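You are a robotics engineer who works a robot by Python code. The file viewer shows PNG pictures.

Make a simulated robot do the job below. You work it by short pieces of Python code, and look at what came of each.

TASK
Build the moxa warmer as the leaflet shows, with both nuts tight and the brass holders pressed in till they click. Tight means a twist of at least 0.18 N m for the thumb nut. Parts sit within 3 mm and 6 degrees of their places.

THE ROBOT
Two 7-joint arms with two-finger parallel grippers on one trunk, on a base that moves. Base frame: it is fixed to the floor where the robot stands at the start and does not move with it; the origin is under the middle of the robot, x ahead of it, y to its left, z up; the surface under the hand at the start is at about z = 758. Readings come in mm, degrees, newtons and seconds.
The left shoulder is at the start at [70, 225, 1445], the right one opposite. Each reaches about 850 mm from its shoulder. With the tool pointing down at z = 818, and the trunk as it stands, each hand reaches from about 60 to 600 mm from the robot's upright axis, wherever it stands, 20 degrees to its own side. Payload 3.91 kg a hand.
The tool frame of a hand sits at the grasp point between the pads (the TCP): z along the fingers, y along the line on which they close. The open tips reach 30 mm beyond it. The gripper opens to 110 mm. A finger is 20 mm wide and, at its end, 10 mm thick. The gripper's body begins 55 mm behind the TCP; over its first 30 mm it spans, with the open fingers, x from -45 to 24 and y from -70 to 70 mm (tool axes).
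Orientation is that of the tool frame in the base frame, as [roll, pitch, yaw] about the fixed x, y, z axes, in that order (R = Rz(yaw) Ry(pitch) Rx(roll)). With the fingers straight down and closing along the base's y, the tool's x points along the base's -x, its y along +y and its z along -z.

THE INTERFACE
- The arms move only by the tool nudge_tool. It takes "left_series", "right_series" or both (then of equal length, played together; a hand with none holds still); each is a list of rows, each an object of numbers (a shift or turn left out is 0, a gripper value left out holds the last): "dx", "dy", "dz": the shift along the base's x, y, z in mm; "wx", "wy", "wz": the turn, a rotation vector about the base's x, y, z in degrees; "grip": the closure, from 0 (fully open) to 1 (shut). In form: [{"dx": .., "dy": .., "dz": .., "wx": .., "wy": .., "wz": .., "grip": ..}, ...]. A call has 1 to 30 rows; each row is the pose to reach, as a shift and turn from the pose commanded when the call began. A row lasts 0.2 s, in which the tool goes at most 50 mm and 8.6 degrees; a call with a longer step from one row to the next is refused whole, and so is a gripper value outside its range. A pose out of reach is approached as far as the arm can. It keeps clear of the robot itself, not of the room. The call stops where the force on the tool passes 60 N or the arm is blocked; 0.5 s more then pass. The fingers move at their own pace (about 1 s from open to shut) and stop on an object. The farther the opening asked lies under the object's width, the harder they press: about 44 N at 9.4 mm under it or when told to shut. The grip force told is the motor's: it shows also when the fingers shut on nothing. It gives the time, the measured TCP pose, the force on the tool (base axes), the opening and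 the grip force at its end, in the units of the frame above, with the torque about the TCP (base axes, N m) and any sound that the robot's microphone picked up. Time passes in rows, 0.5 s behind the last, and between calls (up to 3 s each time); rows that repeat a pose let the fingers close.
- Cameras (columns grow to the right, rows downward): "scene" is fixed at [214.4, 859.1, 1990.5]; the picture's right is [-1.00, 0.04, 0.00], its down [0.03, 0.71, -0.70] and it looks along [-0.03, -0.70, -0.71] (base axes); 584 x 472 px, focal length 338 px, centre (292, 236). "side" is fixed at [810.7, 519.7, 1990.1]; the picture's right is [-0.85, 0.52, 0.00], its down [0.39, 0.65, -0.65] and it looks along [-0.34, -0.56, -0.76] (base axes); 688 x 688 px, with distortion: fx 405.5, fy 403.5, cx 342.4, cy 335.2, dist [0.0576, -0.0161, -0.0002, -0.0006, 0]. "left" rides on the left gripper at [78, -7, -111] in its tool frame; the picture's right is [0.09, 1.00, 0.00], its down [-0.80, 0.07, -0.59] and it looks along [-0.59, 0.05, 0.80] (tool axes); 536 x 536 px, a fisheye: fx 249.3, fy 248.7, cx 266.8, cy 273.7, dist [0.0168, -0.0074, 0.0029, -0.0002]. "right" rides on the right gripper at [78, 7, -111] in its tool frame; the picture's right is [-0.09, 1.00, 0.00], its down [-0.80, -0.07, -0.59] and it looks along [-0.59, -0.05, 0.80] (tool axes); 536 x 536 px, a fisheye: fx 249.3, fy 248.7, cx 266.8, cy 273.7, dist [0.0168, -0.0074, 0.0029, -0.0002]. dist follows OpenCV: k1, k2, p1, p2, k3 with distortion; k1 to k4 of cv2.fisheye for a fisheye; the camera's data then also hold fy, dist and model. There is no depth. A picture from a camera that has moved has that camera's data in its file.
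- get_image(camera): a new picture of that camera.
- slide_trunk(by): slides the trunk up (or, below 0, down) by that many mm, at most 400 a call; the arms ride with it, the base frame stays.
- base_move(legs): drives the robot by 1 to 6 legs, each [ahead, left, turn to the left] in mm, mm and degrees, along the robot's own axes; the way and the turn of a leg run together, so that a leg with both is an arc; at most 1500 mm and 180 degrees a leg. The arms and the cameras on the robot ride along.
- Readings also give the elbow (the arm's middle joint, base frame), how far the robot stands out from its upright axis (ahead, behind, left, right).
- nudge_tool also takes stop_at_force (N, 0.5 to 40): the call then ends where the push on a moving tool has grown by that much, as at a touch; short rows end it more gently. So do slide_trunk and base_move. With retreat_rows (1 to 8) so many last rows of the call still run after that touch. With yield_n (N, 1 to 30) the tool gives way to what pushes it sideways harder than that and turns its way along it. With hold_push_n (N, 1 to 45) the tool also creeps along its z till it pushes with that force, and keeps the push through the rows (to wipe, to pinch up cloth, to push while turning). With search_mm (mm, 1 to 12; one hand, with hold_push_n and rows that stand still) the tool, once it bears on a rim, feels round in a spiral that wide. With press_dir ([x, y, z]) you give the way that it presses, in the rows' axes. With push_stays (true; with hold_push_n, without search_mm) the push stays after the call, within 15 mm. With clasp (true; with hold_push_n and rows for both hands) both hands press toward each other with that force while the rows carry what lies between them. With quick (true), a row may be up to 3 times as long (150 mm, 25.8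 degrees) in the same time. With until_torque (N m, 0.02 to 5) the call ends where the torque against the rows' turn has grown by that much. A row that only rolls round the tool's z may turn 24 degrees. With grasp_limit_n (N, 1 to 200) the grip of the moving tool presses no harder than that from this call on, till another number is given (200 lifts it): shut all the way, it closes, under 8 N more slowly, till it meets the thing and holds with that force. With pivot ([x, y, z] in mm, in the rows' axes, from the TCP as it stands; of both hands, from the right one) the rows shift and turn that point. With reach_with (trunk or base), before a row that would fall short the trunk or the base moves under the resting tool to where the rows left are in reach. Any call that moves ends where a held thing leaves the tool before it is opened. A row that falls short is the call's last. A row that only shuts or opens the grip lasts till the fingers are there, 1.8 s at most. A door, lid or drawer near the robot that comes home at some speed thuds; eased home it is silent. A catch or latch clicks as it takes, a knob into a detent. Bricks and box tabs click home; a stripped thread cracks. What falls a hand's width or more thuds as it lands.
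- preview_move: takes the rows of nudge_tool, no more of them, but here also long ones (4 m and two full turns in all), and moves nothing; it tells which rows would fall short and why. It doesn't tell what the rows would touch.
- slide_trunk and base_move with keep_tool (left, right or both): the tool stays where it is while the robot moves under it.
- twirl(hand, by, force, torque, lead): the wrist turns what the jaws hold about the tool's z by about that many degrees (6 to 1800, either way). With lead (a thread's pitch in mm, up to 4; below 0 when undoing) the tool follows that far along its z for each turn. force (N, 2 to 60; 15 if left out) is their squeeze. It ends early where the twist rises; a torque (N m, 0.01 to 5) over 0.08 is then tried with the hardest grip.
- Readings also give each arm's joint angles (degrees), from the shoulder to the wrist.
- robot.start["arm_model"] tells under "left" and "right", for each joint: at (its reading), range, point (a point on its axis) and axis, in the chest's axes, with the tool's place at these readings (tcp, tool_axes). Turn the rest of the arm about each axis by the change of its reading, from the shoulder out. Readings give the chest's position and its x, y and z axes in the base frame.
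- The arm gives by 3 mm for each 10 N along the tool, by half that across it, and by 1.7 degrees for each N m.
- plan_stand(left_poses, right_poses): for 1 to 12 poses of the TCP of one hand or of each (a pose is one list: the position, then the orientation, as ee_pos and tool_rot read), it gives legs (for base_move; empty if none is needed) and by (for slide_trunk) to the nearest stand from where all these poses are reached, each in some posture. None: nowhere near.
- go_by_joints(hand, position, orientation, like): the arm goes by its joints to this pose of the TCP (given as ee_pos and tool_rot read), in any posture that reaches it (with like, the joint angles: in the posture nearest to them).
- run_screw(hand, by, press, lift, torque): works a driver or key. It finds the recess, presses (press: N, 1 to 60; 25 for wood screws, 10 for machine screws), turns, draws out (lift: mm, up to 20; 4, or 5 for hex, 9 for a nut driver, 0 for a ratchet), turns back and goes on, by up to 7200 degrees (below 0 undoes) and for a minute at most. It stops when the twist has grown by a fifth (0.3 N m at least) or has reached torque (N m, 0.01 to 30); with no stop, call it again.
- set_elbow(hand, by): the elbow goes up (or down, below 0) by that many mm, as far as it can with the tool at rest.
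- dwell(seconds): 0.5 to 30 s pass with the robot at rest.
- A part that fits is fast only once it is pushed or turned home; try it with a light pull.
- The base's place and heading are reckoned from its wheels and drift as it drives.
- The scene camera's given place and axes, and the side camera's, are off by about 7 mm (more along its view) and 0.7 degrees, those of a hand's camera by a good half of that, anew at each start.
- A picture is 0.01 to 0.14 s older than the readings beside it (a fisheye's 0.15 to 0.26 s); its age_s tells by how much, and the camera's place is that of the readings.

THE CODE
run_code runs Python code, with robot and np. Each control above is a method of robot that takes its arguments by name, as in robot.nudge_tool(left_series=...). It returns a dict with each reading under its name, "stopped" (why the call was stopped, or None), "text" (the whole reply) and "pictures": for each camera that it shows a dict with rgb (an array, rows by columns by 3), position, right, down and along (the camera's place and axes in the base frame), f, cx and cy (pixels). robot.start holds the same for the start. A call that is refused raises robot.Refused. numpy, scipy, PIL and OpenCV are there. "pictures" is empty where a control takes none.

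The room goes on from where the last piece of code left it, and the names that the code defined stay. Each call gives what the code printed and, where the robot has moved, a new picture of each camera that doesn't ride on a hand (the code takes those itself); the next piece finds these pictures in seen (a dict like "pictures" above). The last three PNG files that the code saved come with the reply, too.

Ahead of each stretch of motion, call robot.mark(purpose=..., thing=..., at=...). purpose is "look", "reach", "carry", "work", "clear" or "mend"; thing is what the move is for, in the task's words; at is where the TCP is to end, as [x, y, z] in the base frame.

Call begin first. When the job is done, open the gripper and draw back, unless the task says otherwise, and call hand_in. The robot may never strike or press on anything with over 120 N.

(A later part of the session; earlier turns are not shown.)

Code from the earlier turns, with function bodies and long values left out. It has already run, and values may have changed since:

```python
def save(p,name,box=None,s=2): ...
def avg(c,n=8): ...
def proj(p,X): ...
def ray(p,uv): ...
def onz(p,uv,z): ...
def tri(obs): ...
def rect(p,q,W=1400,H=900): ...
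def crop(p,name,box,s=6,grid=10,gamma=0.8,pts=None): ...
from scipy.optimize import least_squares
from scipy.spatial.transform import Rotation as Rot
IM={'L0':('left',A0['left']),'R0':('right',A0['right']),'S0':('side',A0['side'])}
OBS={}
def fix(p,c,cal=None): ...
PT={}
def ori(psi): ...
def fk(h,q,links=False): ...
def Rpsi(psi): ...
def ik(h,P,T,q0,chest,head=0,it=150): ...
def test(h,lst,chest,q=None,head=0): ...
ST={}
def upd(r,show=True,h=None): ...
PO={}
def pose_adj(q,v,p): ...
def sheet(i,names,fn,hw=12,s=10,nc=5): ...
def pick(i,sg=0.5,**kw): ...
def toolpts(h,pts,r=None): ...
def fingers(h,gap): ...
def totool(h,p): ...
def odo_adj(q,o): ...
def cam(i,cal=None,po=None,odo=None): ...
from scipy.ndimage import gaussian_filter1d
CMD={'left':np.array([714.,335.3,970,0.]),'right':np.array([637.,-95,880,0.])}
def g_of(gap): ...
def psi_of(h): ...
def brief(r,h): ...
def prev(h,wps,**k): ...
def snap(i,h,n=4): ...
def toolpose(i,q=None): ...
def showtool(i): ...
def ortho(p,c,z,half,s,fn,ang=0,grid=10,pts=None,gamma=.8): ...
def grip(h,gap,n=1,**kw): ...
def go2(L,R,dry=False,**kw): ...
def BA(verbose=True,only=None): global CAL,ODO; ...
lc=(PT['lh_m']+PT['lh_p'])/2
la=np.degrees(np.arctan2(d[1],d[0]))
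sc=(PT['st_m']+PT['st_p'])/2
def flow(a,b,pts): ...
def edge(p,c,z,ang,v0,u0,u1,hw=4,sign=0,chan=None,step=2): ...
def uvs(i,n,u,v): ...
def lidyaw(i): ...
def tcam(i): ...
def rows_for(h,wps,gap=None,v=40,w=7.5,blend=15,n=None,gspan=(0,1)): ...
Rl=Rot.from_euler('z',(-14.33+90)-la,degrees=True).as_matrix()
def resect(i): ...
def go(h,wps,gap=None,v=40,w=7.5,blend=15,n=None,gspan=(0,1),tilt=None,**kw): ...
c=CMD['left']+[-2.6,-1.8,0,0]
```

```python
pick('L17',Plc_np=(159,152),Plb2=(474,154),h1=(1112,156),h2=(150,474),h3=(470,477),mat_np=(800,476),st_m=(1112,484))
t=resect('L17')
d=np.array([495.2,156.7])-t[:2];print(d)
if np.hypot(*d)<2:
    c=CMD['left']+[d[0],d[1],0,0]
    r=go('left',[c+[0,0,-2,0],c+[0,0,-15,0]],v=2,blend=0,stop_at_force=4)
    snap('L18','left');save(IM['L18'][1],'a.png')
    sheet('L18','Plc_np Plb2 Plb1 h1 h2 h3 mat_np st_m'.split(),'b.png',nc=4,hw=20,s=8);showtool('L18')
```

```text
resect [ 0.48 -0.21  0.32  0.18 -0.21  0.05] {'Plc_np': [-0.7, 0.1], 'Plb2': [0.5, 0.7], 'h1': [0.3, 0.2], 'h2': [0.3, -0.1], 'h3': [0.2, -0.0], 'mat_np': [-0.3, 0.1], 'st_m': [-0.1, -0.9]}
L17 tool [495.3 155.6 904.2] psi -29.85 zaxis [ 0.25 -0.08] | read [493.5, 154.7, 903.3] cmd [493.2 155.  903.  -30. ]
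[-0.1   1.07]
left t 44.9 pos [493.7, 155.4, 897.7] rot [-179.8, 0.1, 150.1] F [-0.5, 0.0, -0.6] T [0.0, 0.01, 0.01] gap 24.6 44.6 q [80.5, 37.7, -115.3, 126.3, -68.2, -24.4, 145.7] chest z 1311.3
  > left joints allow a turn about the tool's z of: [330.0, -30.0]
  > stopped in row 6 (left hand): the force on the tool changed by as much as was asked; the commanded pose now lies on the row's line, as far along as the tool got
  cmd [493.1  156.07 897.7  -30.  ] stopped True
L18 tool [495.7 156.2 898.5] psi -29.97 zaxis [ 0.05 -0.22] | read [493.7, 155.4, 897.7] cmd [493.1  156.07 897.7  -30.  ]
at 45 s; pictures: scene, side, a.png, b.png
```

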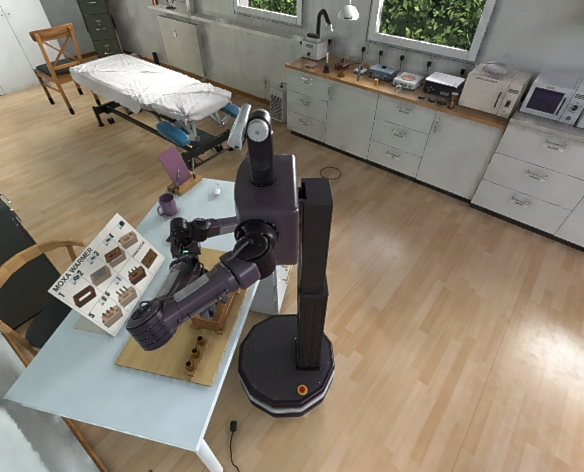

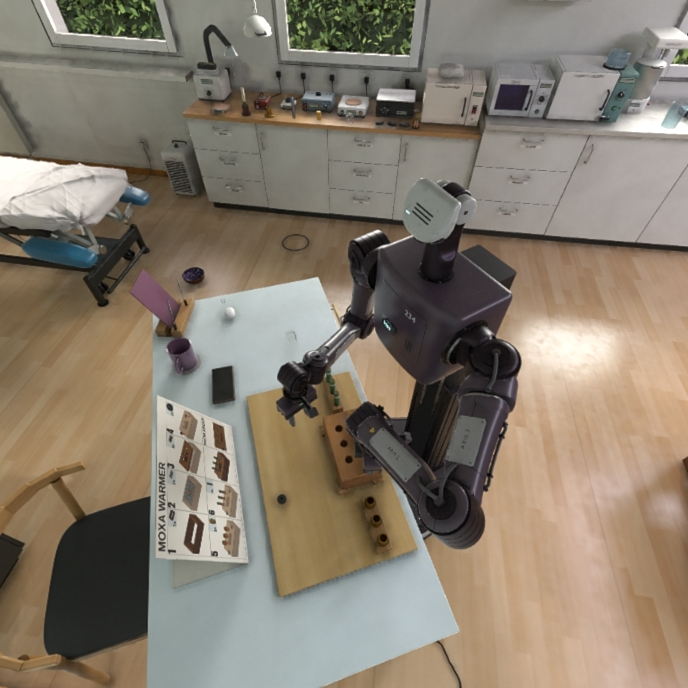

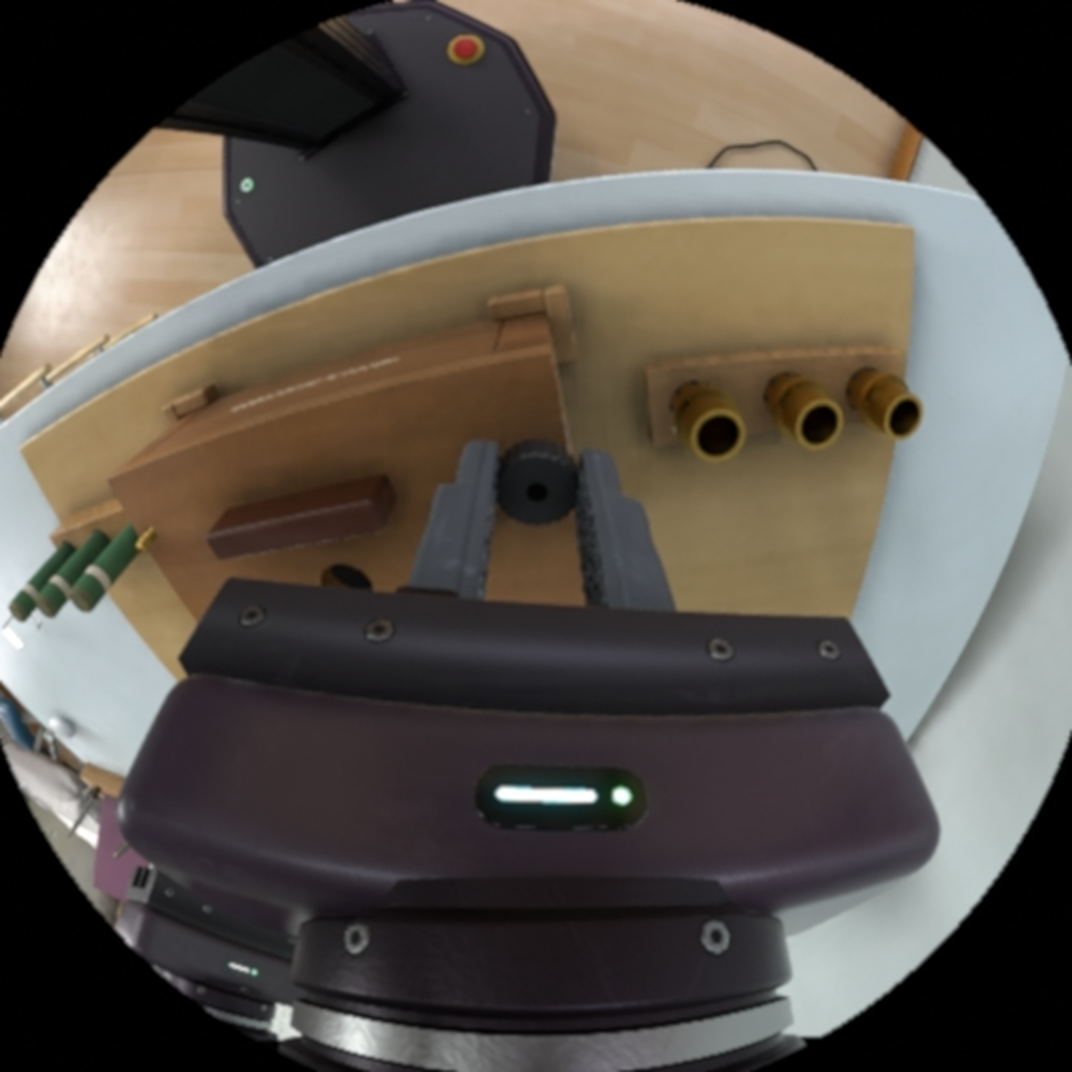

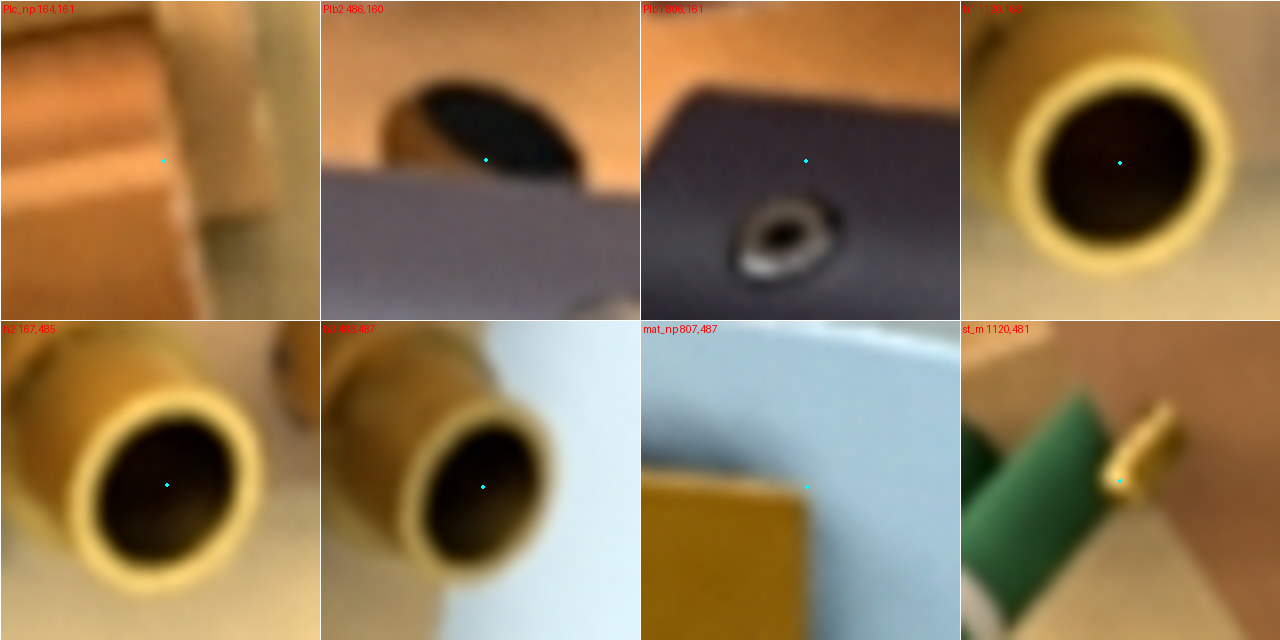

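```python
robot.mark(purpose='work',thing='thumb nut',at=[495,156,886])
def turn(h,tot,step=20,**kw):
    n=int(np.ceil(abs(tot)/step));rows=[dict(wz=float(tot*(k+1)/n)) for k in range(n)]
    t=robot.preview_move(**{h+'_series':rows})['text']
    if 'every row is in reach' not in t: raise RuntimeError(t)
    r=upd(robot.nudge_tool(**{h+'_series':rows},**kw),False);brief(r,h)
    CMD[h][2]=r[h+'_ee_pos'][2];CMD[h][3]+=tot;CMD[h][3]+=(psi_of(h)-CMD[h][3]+180)%360-180
    return r
r=turn('left',-300,step=15,hold_push_n=5,until_torque=0.15,pivot=[0.6,-0.3,0])
snap('L19','left');save(IM['L19'][1],'a.png')
```

```text
left t 49.4 pos [493.0, 155.1, 889.2] rot [180.0, 0.1, -150.1] F [-0.1, 3.1, 4.9] T [-0.02, -0.03, 0.02] gap 24.6 44.3 q [102.9, 18.9, -142.6, 127.2, -42.5, -16.0, -144.7] chest z 1311.3
  > left joints allow a turn about the tool's z of: [30.0, -330.0]
at 49 s; pictures: scene, side, a.png
```

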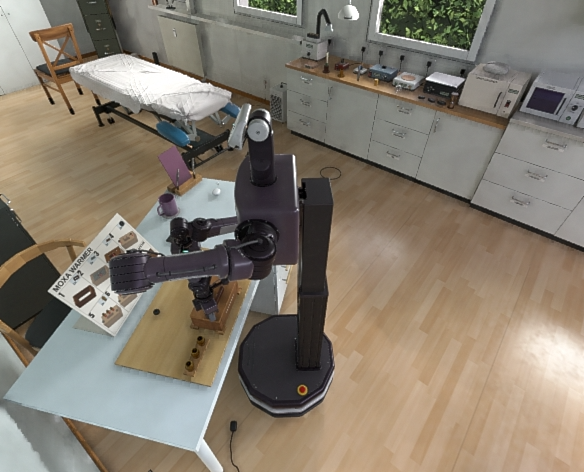

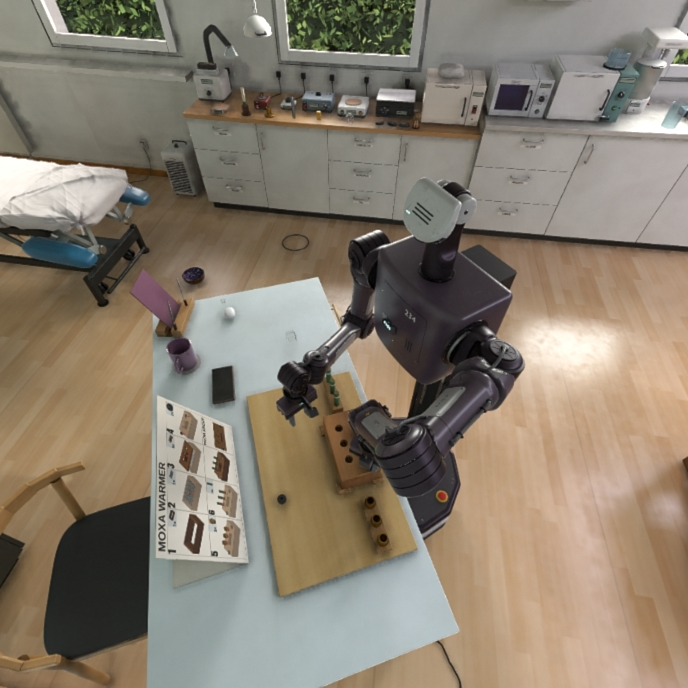

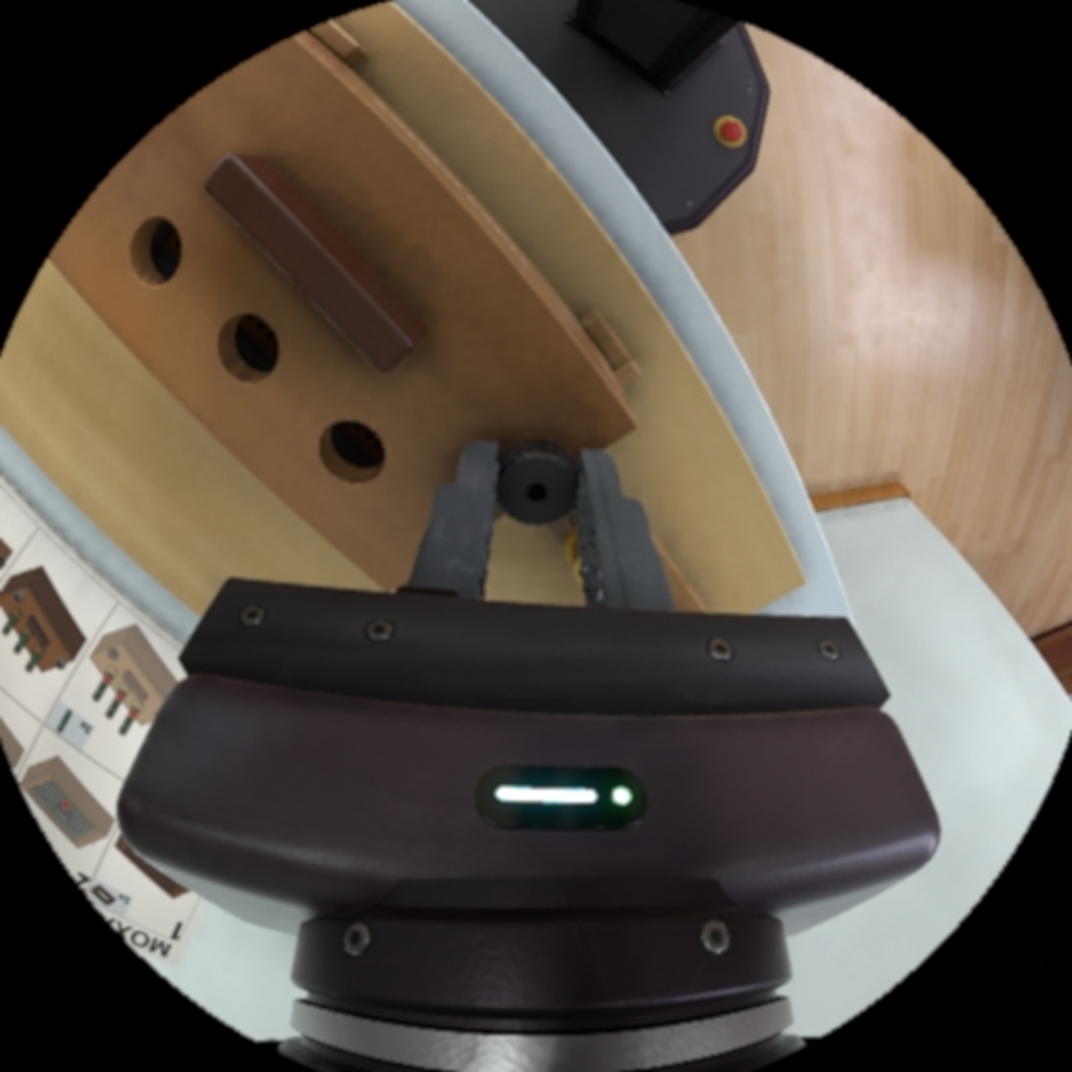

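```python
r=upd(robot.twirl(hand='left',by=1800,force=15,torque=0.27,lead=1.0),False);brief(r,'left')
snap('L20','left');save(IM['L20'][1],'a.png')
```

```text
left t 122.6 pos [495.4, 155.2, 887.2] rot [-179.8, 0.5, 29.9] F [0.2, -0.7, 0.3] T [-0.03, 0.0, -0.01] gap 39.3 0.1 q [55.7, 42.0, -89.8, 122.3, -83.6, -33.3, 18.2] chest z 1311.4
  > left_mean force: [-1.01, -0.63, -1.26]
  > right_mean force: [-0.04, -0.04, -0.17]
  > fingers rolled: 1315.0
  > strokes: 11
  > stopped: the twist at the wrist rose to the torque asked for
at 123 s; pictures: scene, side, a.png
```

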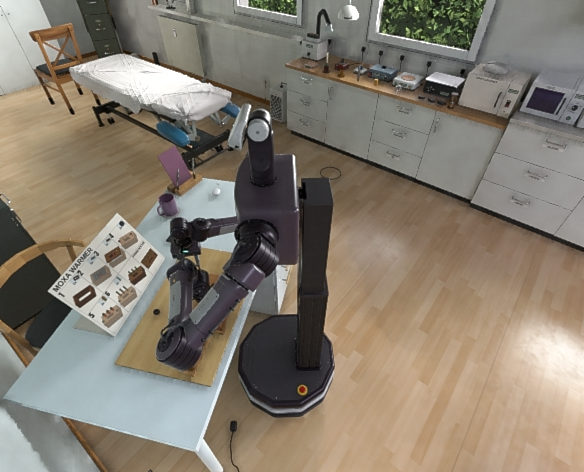

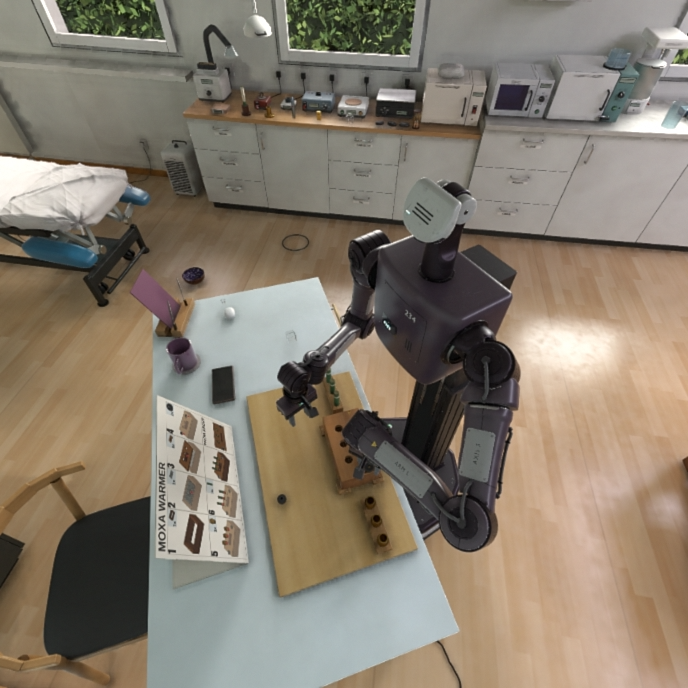

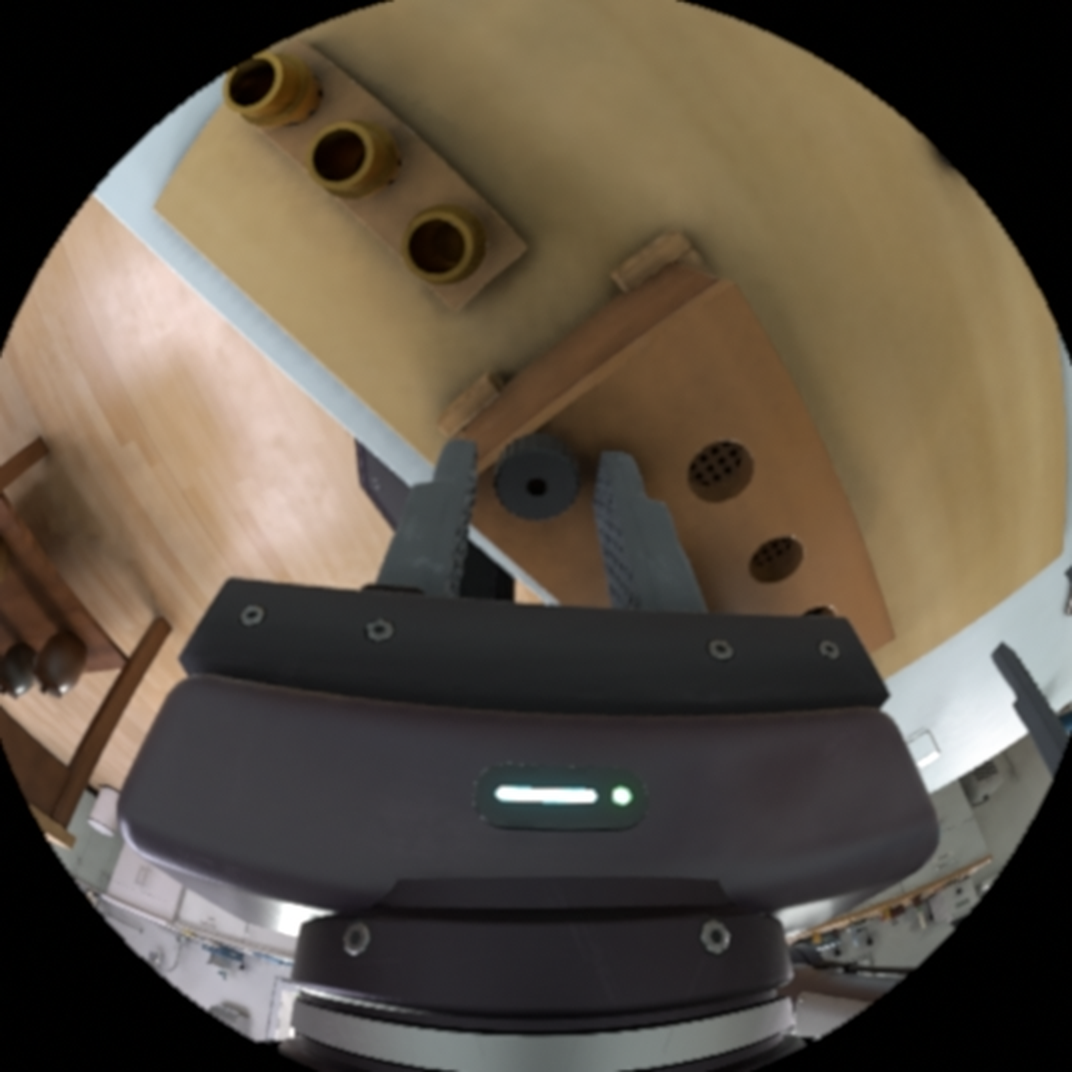

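```python
CMD['left']=np.array([494.5,155.5,887,-150.1])
robot.mark(purpose='reach',thing='second thumb nut',at=[741.6,77,803])
r=go2(dict(wps=[[494.5,155.5,912,-147],[533,223,908,-112],[533,223,878,-104.3]],gap=42,blend=8),dict(wps=[[720,55,895,-46],[741.6,77,850,-40]],gap=44,blend=10))
save(snap('R21','right'),'a.png');save(snap('L21','left'),'b.png')
sheet('R21','nA Plc_fp fo_fp mat_fp'.split(),'c.png',nc=4,hw=20,s=8);showtool('R21')
```

```text
Traceback (most recent call last):
  File "code42", line 4, in <module>
    r=go2(dict(wps=[[494.5,155.5,912,-147],[533,223,908,-112],[533,223,878,-104.3]],gap=42,blend=8),dict(wps=[[720,55,895,-46],[741.6,77,850,-40]],gap=44,blend=10))
  File "code23", line 16, in go2
    if 'every row is in reach' not in t: raise RuntimeError(t)
                                         ^^^^^^^^^^^^^^^^^^^^^
RuntimeError: right hand would fall short: row 5, 6, 7, 8, 9 (row 5: the arm would meet the robot's body; short by 20.0 mm and 4.0 degrees; another posture of the arm reaches the last pose; with reach_with the robot looks for a place from which the rows are in reach)
at 123 s; pictures: scene, side
```

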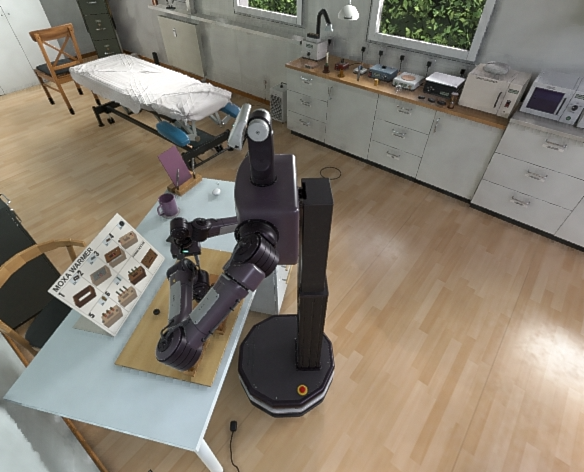

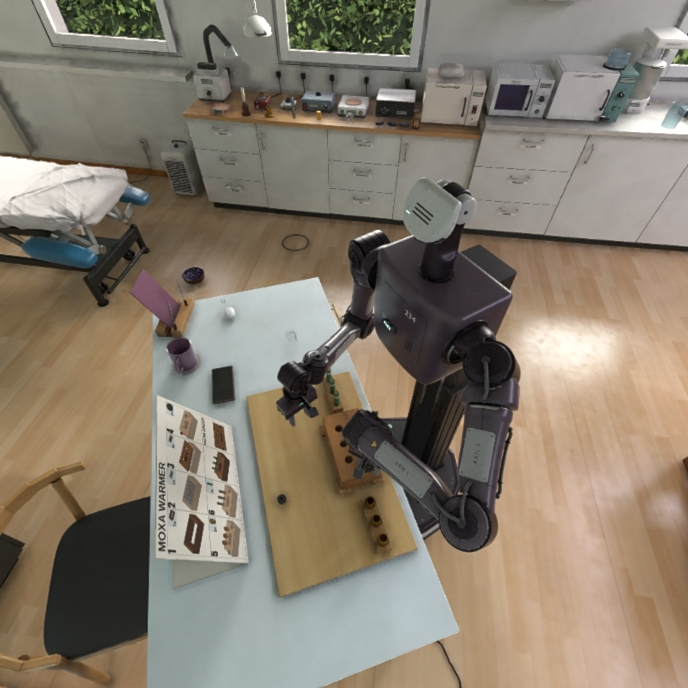

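```python
for ps in (-20,-40,-60,-80,-110):
    print(ps);prev('right',[[720,55,895,ps],[741.6,77,850,ps],[741.6,77,803,ps]])
for P_ in ([700,-70,900],[740,-40,900],[740,0,880],[660,0,910],[700,30,900]):
    print(P_);prev('right',[P_+[-80]])
test('right',[([660,-8,910],-63),([700,30,900],-50),([741,77,850],-40),([741,77,803],-40)],[217,33,1311],q=ST['right_joint angles'])
```

```text
-20
14 right hand would fall short: row 9, 10, 11, 12, 13, 14 (row 9: the arm would meet the robot's body; short by 21.0 mm and 7.0 degrees; another posture of the arm reaches the last pose; with reach_with the robot looks for a place from which the rows are in reach)
-40
11 right hand would fall short: row 6, 7, 8, 9, 10, 11 (row 6: the arm would meet the robot's body; short by 30.0 mm and 7.0 degrees; another posture of the arm reaches the last pose; with reach_with the robot looks for a place from which the rows are in reach)
-60
10 right hand would fall short: row 5, 6, 7, 8, 9, 10 (row 5: the arm would meet the robot's body; short by 10.0 mm and 1.0 degrees; another posture of the arm reaches the last pose; with reach_with the robot looks for a place from which the rows are in reach)
-80
10 right hand would fall short: row 5, 6, 7, 8, 9, 10 (row 5: the arm would meet the robot's body; short by 19.0 mm and 0.0 degrees; another posture of the arm reaches the last pose; with reach_with the robot looks for a place from which the rows are in reach)
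-110
10 right hand would fall short: row 5, 6, 7, 8, 9, 10 (row 5: the arm would meet the robot's body; short by 17.0 mm and 3.0 degrees; another posture of the arm reaches the last pose; with reach_with the robot looks for a place from which the rows are in reach)
[700, -70, 900]
6 every row is in reach
[740, -40, 900]
7 every row is in reach
[740, 0, 880]
7 right hand would fall short: row 6, 7 (row 6: the arm would meet the robot's body; short by 8.0 mm and 0.0 degrees; another posture of the arm reaches the last pose; with reach_with the robot looks for a place from which the rows are in reach)
[660, 0, 910]
5 every row is in reach
[700, 30, 900]
7 every row is in reach
right [660, -8, 910] -63 [  11.   -0.  -34.   96.   22. -107.   75.] 0.0 0.0 [ 359. -181. 1021.]
right [700, 30, 900] -50 [  19.   -7.  -33.   82.   22. -102.   62.] 0.0 0.0 [ 395. -145. 1037.]
right [741, 77, 850] -40 [ 28. -15. -26.  57.  -9. -89.  78.] 0.0 0.0 [ 434. -109. 1066.]
right [741, 77, 803] -40 [ 34. -13. -28.  44. -28. -78.  98.] 0.0 0.0 [ 459. -117. 1080.]
at 123 s; pictures: scene, side
```

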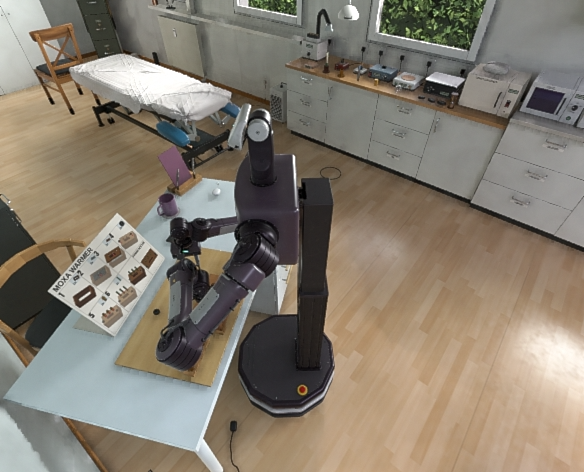

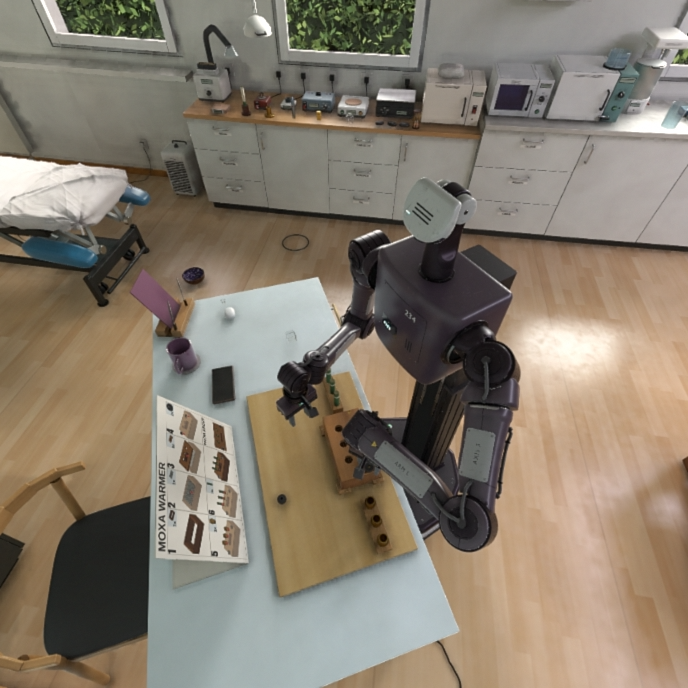

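```python
Lw=dict(wps=[[494.5,155.5,915,-148],[700,90,912,-95],[741,76.5,850,-80]],gap=44,blend=8)
Rw=dict(wps=[[540,-260,920,-104.3]],gap=40)
go2(Lw,Rw,dry=True)
go2(dict(wps=Lw['wps']+[[741,76.5,803,-80]],blend=8),Rw,dry=True)
test('left',[([600,30,925],-70),([449,-27,930],-60),([449,-27,887],-60)],[217,33,1310],q=ST['left_joint angles'])
robot.mark(purpose='reach',thing='second thumb nut',at=[741.6,77,803])
r=go2(Lw,Rw)
save(snap('R21','right'),'a.png');save(snap('L21','left'),'b.png')
sheet('L21','nA Plc_fp fo_fp mat_fp'.split(),'c.png',nc=4,hw=20,s=8);showtool('L21')
```

```text
13 every row is in reach
14 every row is in reach
left [600, 30, 925] -70 [  89.   11. -112.   98.  -68.   -4.  107.] 0.0 0.0 [ 580.  294. 1297.]
left [449, -27, 930] -60 [  86.   -5. -111.  112.  -72.  -11.  146.] 0.0 0.0 [ 578.  211. 1286.]
left [449, -27, 887] -60 [  76.   -4. -112.  106.  -73.  -19.  139.] 0.0 0.0 [ 570.  219. 1234.]
left t 126.3 pos [742.0, 76.1, 848.0] rot [-179.5, -0.1, 99.8] F [-0.1, -0.5, 0.0] T [-0.01, 0.0, 0.0] gap 44.6 0.1 q [73.6, 8.2, -103.4, 57.4, -68.3, -5.2, 60.0] chest z 1311.4
  > left joints allow a turn about the tool's z of: [260.0, -230.0]
  > right joints allow a turn about the tool's z of: [110.0, -60.0]
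right t 126.3 pos [539.3, -260.8, 922.0] rot [-179.7, 0.0, 75.8] F [-0.6, -0.5, 0.0] T [0.01, 0.04, 0.05] gap 40.6 0.1 q [-20.9, 7.0, 3.9, 127.4, 25.9, -108.9, 78.2] chest z 1311.4
  > left joints allow a turn about the tool's z of: [260.0, -230.0]
  > right joints allow a turn about the tool's z of: [110.0, -60.0]
{'left': array([741. ,  76.5, 850. , -80. ]), 'right': array([ 540. , -260. ,  920. , -104.3])} None
L21 tool [741.8  76.6 847.4] psi -80.11 zaxis [-0.59  0.05] | read [742.0, 76.1, 848.0] cmd [741.   76.5 850.  -80. ]
at 126 s; pictures: scene, side, a.png, b.png, c.png
```

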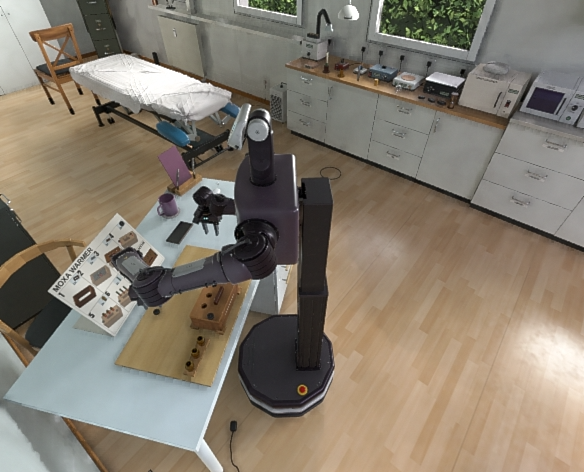

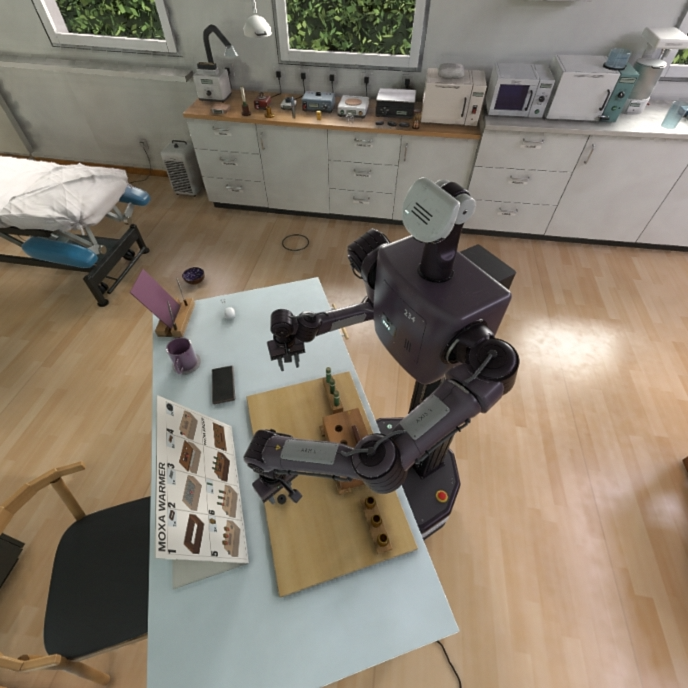

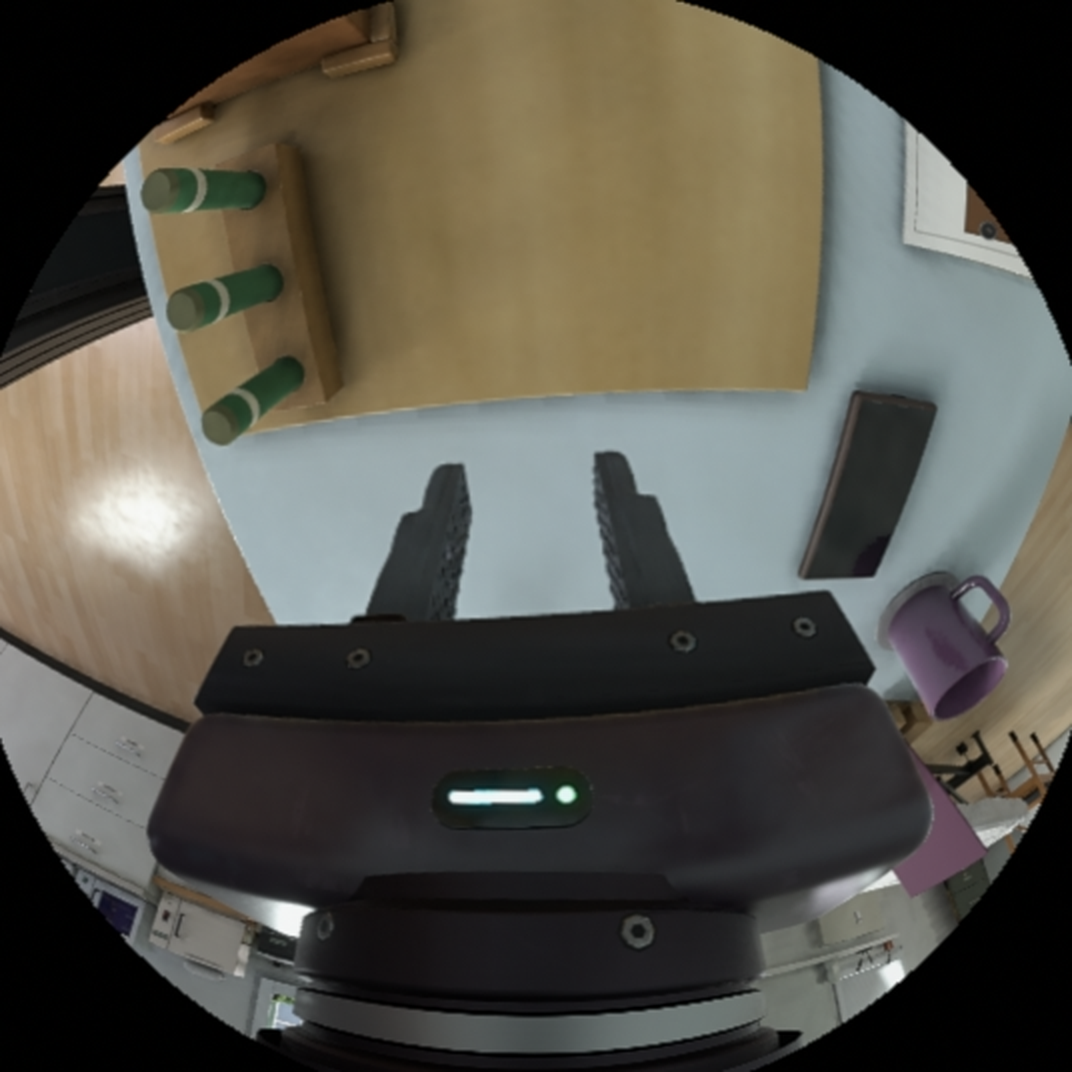

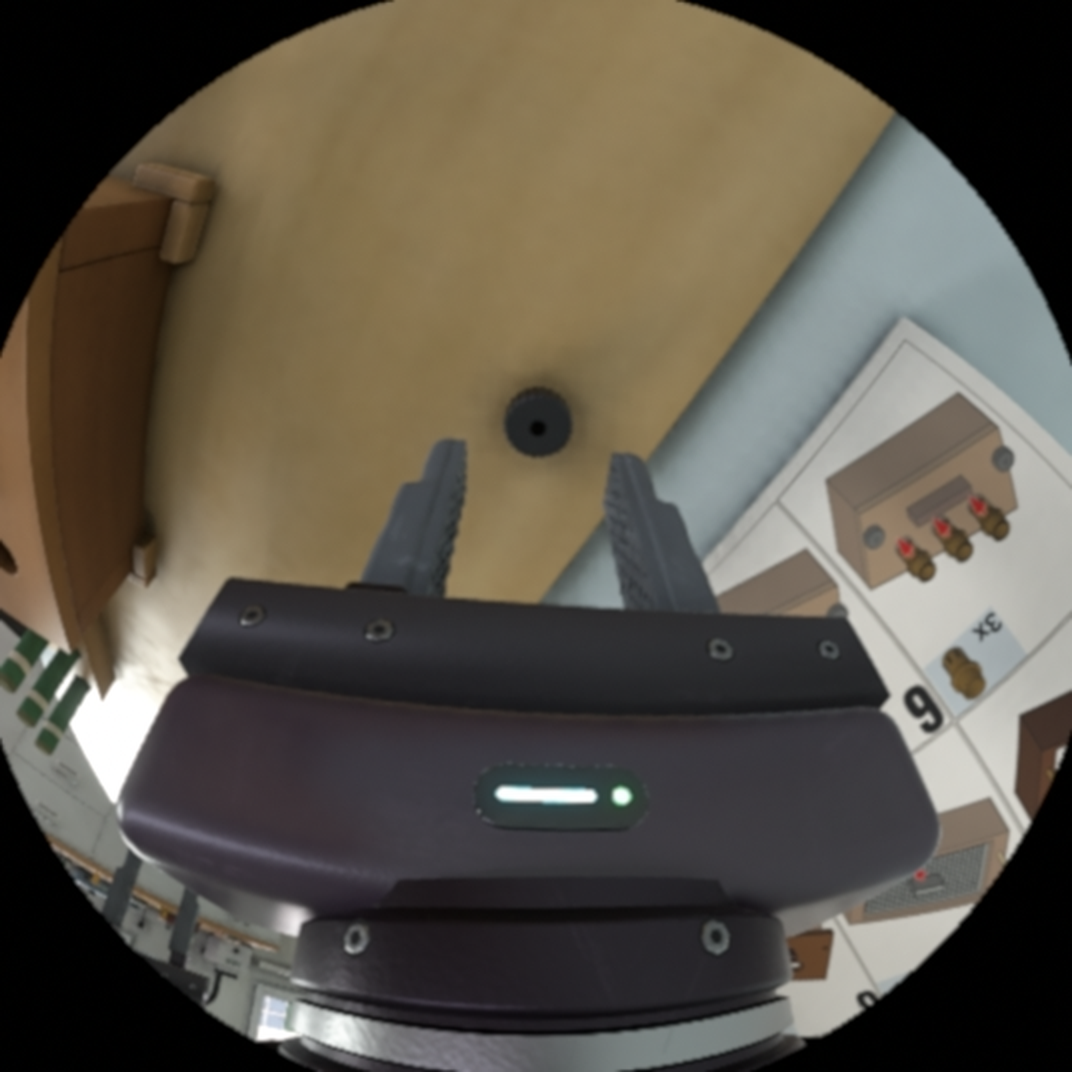

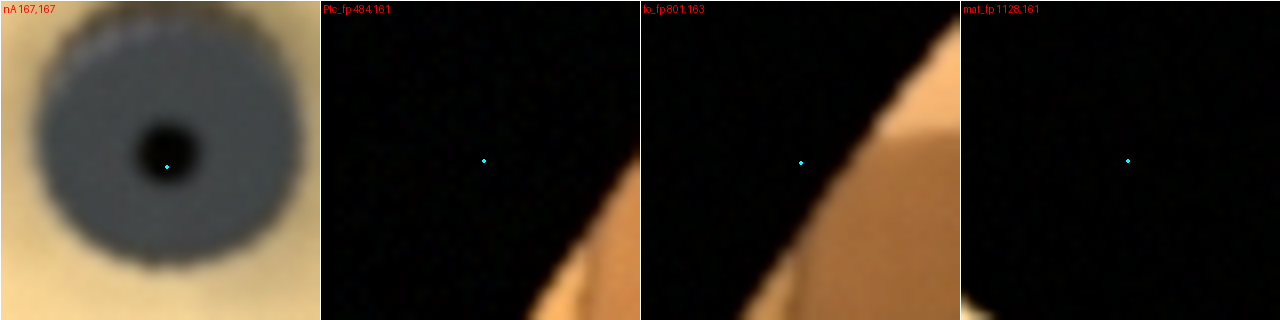

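```python
p=cam('L21');nb=onz(p,uvs('L21','nA',168,153),784.8);tp,R=toolpose('L21');d=nb-tp;print(nb,d)
c=CMD['left']+[d[0],d[1]-.4,0,0]
r=go('left',[[c[0],c[1],832,c[3]],[c[0],c[1],805.5,c[3]]],v=20,blend=4)
snap('L22','left');showtool('L22')
ortho(tcam('L22'),(0,0),784.8-toolpose('L22')[0][2],(25,30),12,'a.png',grid=5,gamma=.6)
grip('left',0)
snap('L23','left');showtool('L23')
ortho(tcam('L23'),(0,0),784.8-toolpose('L23')[0][2],(25,30),12,'b.png',grid=5,gamma=.6)
c=CMD['left']
for ps in (-45,-60):
    prev('left',[[c[0],c[1],850,c[3]],[670,50,925,-72],[448,-27.5,934,ps],[448,-27.5,887,ps]])
```

```text
[741.3   78.48 784.8 ] [ -0.48   1.85 -62.65]
left t 127.5 pos [740.6, 78.0, 804.9] rot [-179.7, 0.2, 99.8] F [0.4, -0.5, 0.0] T [0.02, 0.04, 0.0] gap 44.6 0.0 q [69.1, 5.7, -105.4, 50.7, -63.3, -5.2, 56.3] chest z 1311.4
  > left joints allow a turn about the tool's z of: [260.0, -230.0]
  cmd [740.52  77.95 805.5  -80.  ] stopped False
L22 tool [740.9  79.9 804.2] psi -80.21 zaxis [-0.13 -0.35] | read [740.6, 78.0, 804.9] cmd [740.52  77.95 805.5  -80.  ]
left t 128.5 pos [741.0, 77.8, 804.9] rot [-179.5, 0.2, 99.8] F [-0.3, -0.2, -0.1] T [0.02, -0.01, 0.0] gap 24.1 44.1 q [69.1, 5.5, -105.4, 50.2, -63.5, -5.0, 56.1] chest z 1311.4
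  > left_mean force: [0.04, -0.34, -0.01]
  > right_mean force: [-0.2, -0.02, -0.17]
  > left joints allow a turn about the tool's z of: [260.0, -230.0]
L23 tool [741.9  79.7 804.8] psi -80.11 zaxis [-0.36 -0.34] | read [741.0, 77.8, 804.9] cmd [740.52  77.95 805.5  -80.  ]
14 every row is in reach
14 every row is in reach
at 129 s; pictures: scene, side, a.png, b.png
```

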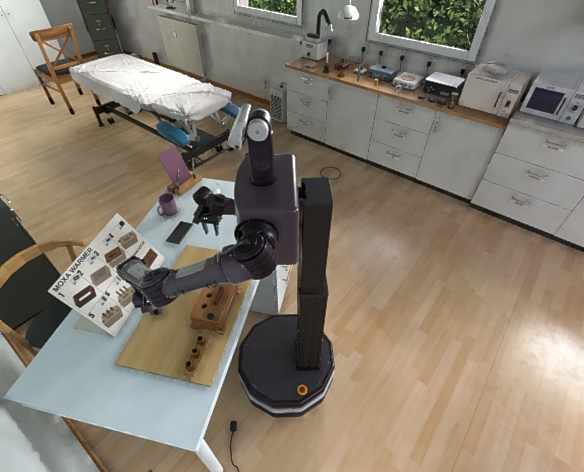

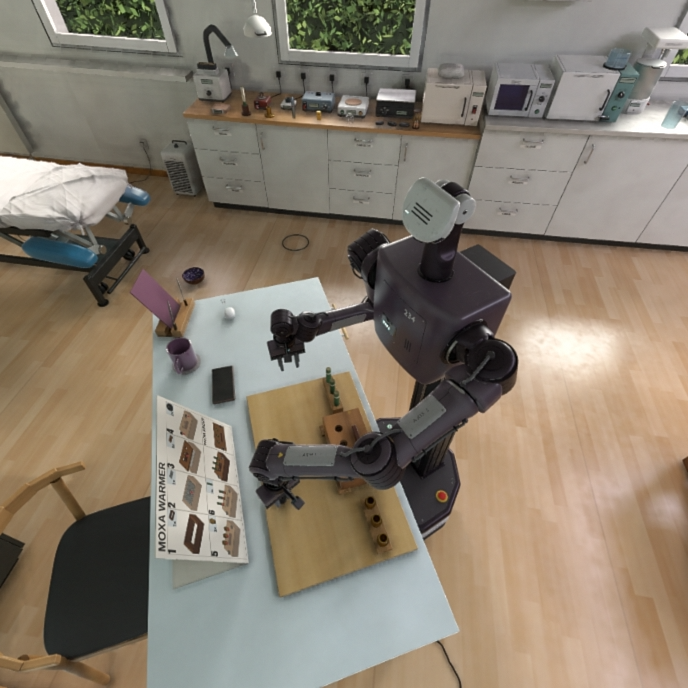

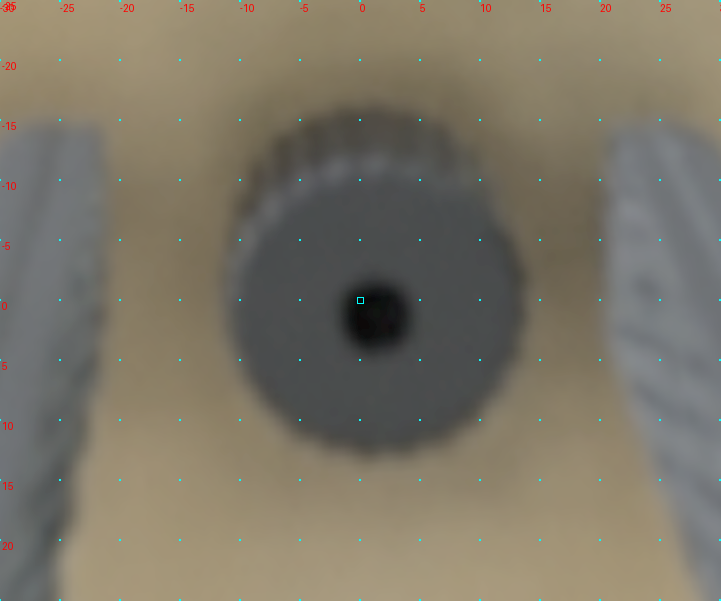

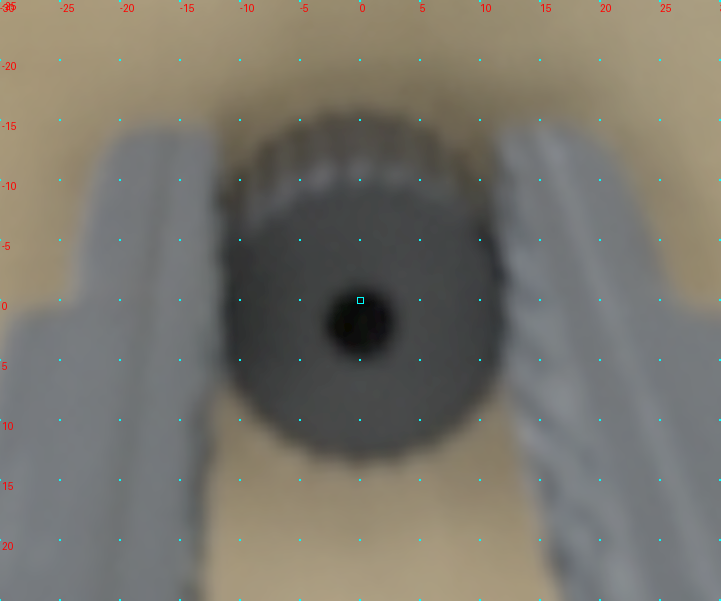

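```python
robot.mark(purpose='carry',thing='second thumb nut',at=[448,-26,895])
c=CMD['left']
r=go('left',[[c[0],c[1],850,c[3]],[670,50,925,-72],[446.3,-26.7,932,-45]],blend=10)
save(snap('L24','left'),'a.png')
sheet('L24','st_m Plc_nm Plb1 Plb2 Plb3 k3 k2 Plc_np'.split(),'b.png',nc=4,hw=20,s=8);showtool('L24')
```

```text
left t 131.6 pos [444.7, -27.1, 932.1] rot [-179.8, 0.1, 135.2] F [-0.6, -0.4, -0.2] T [-0.01, -0.03, 0.0] gap 24.1 44.3 q [87.4, -5.4, -111.7, 113.6, -71.0, -10.9, 163.0] chest z 1310.2
  > left joints allow a turn about the tool's z of: [180.0, -10.0]
  cmd [446.3 -26.7 932.  -45. ] stopped False
L24 tool [445.4 -26.2 933.5] psi -44.72 zaxis [-0.13 -0.29] | read [444.7, -27.1, 932.1] cmd [446.3 -26.7 932.  -45. ]
at 132 s; pictures: scene, side, a.png, b.png
```

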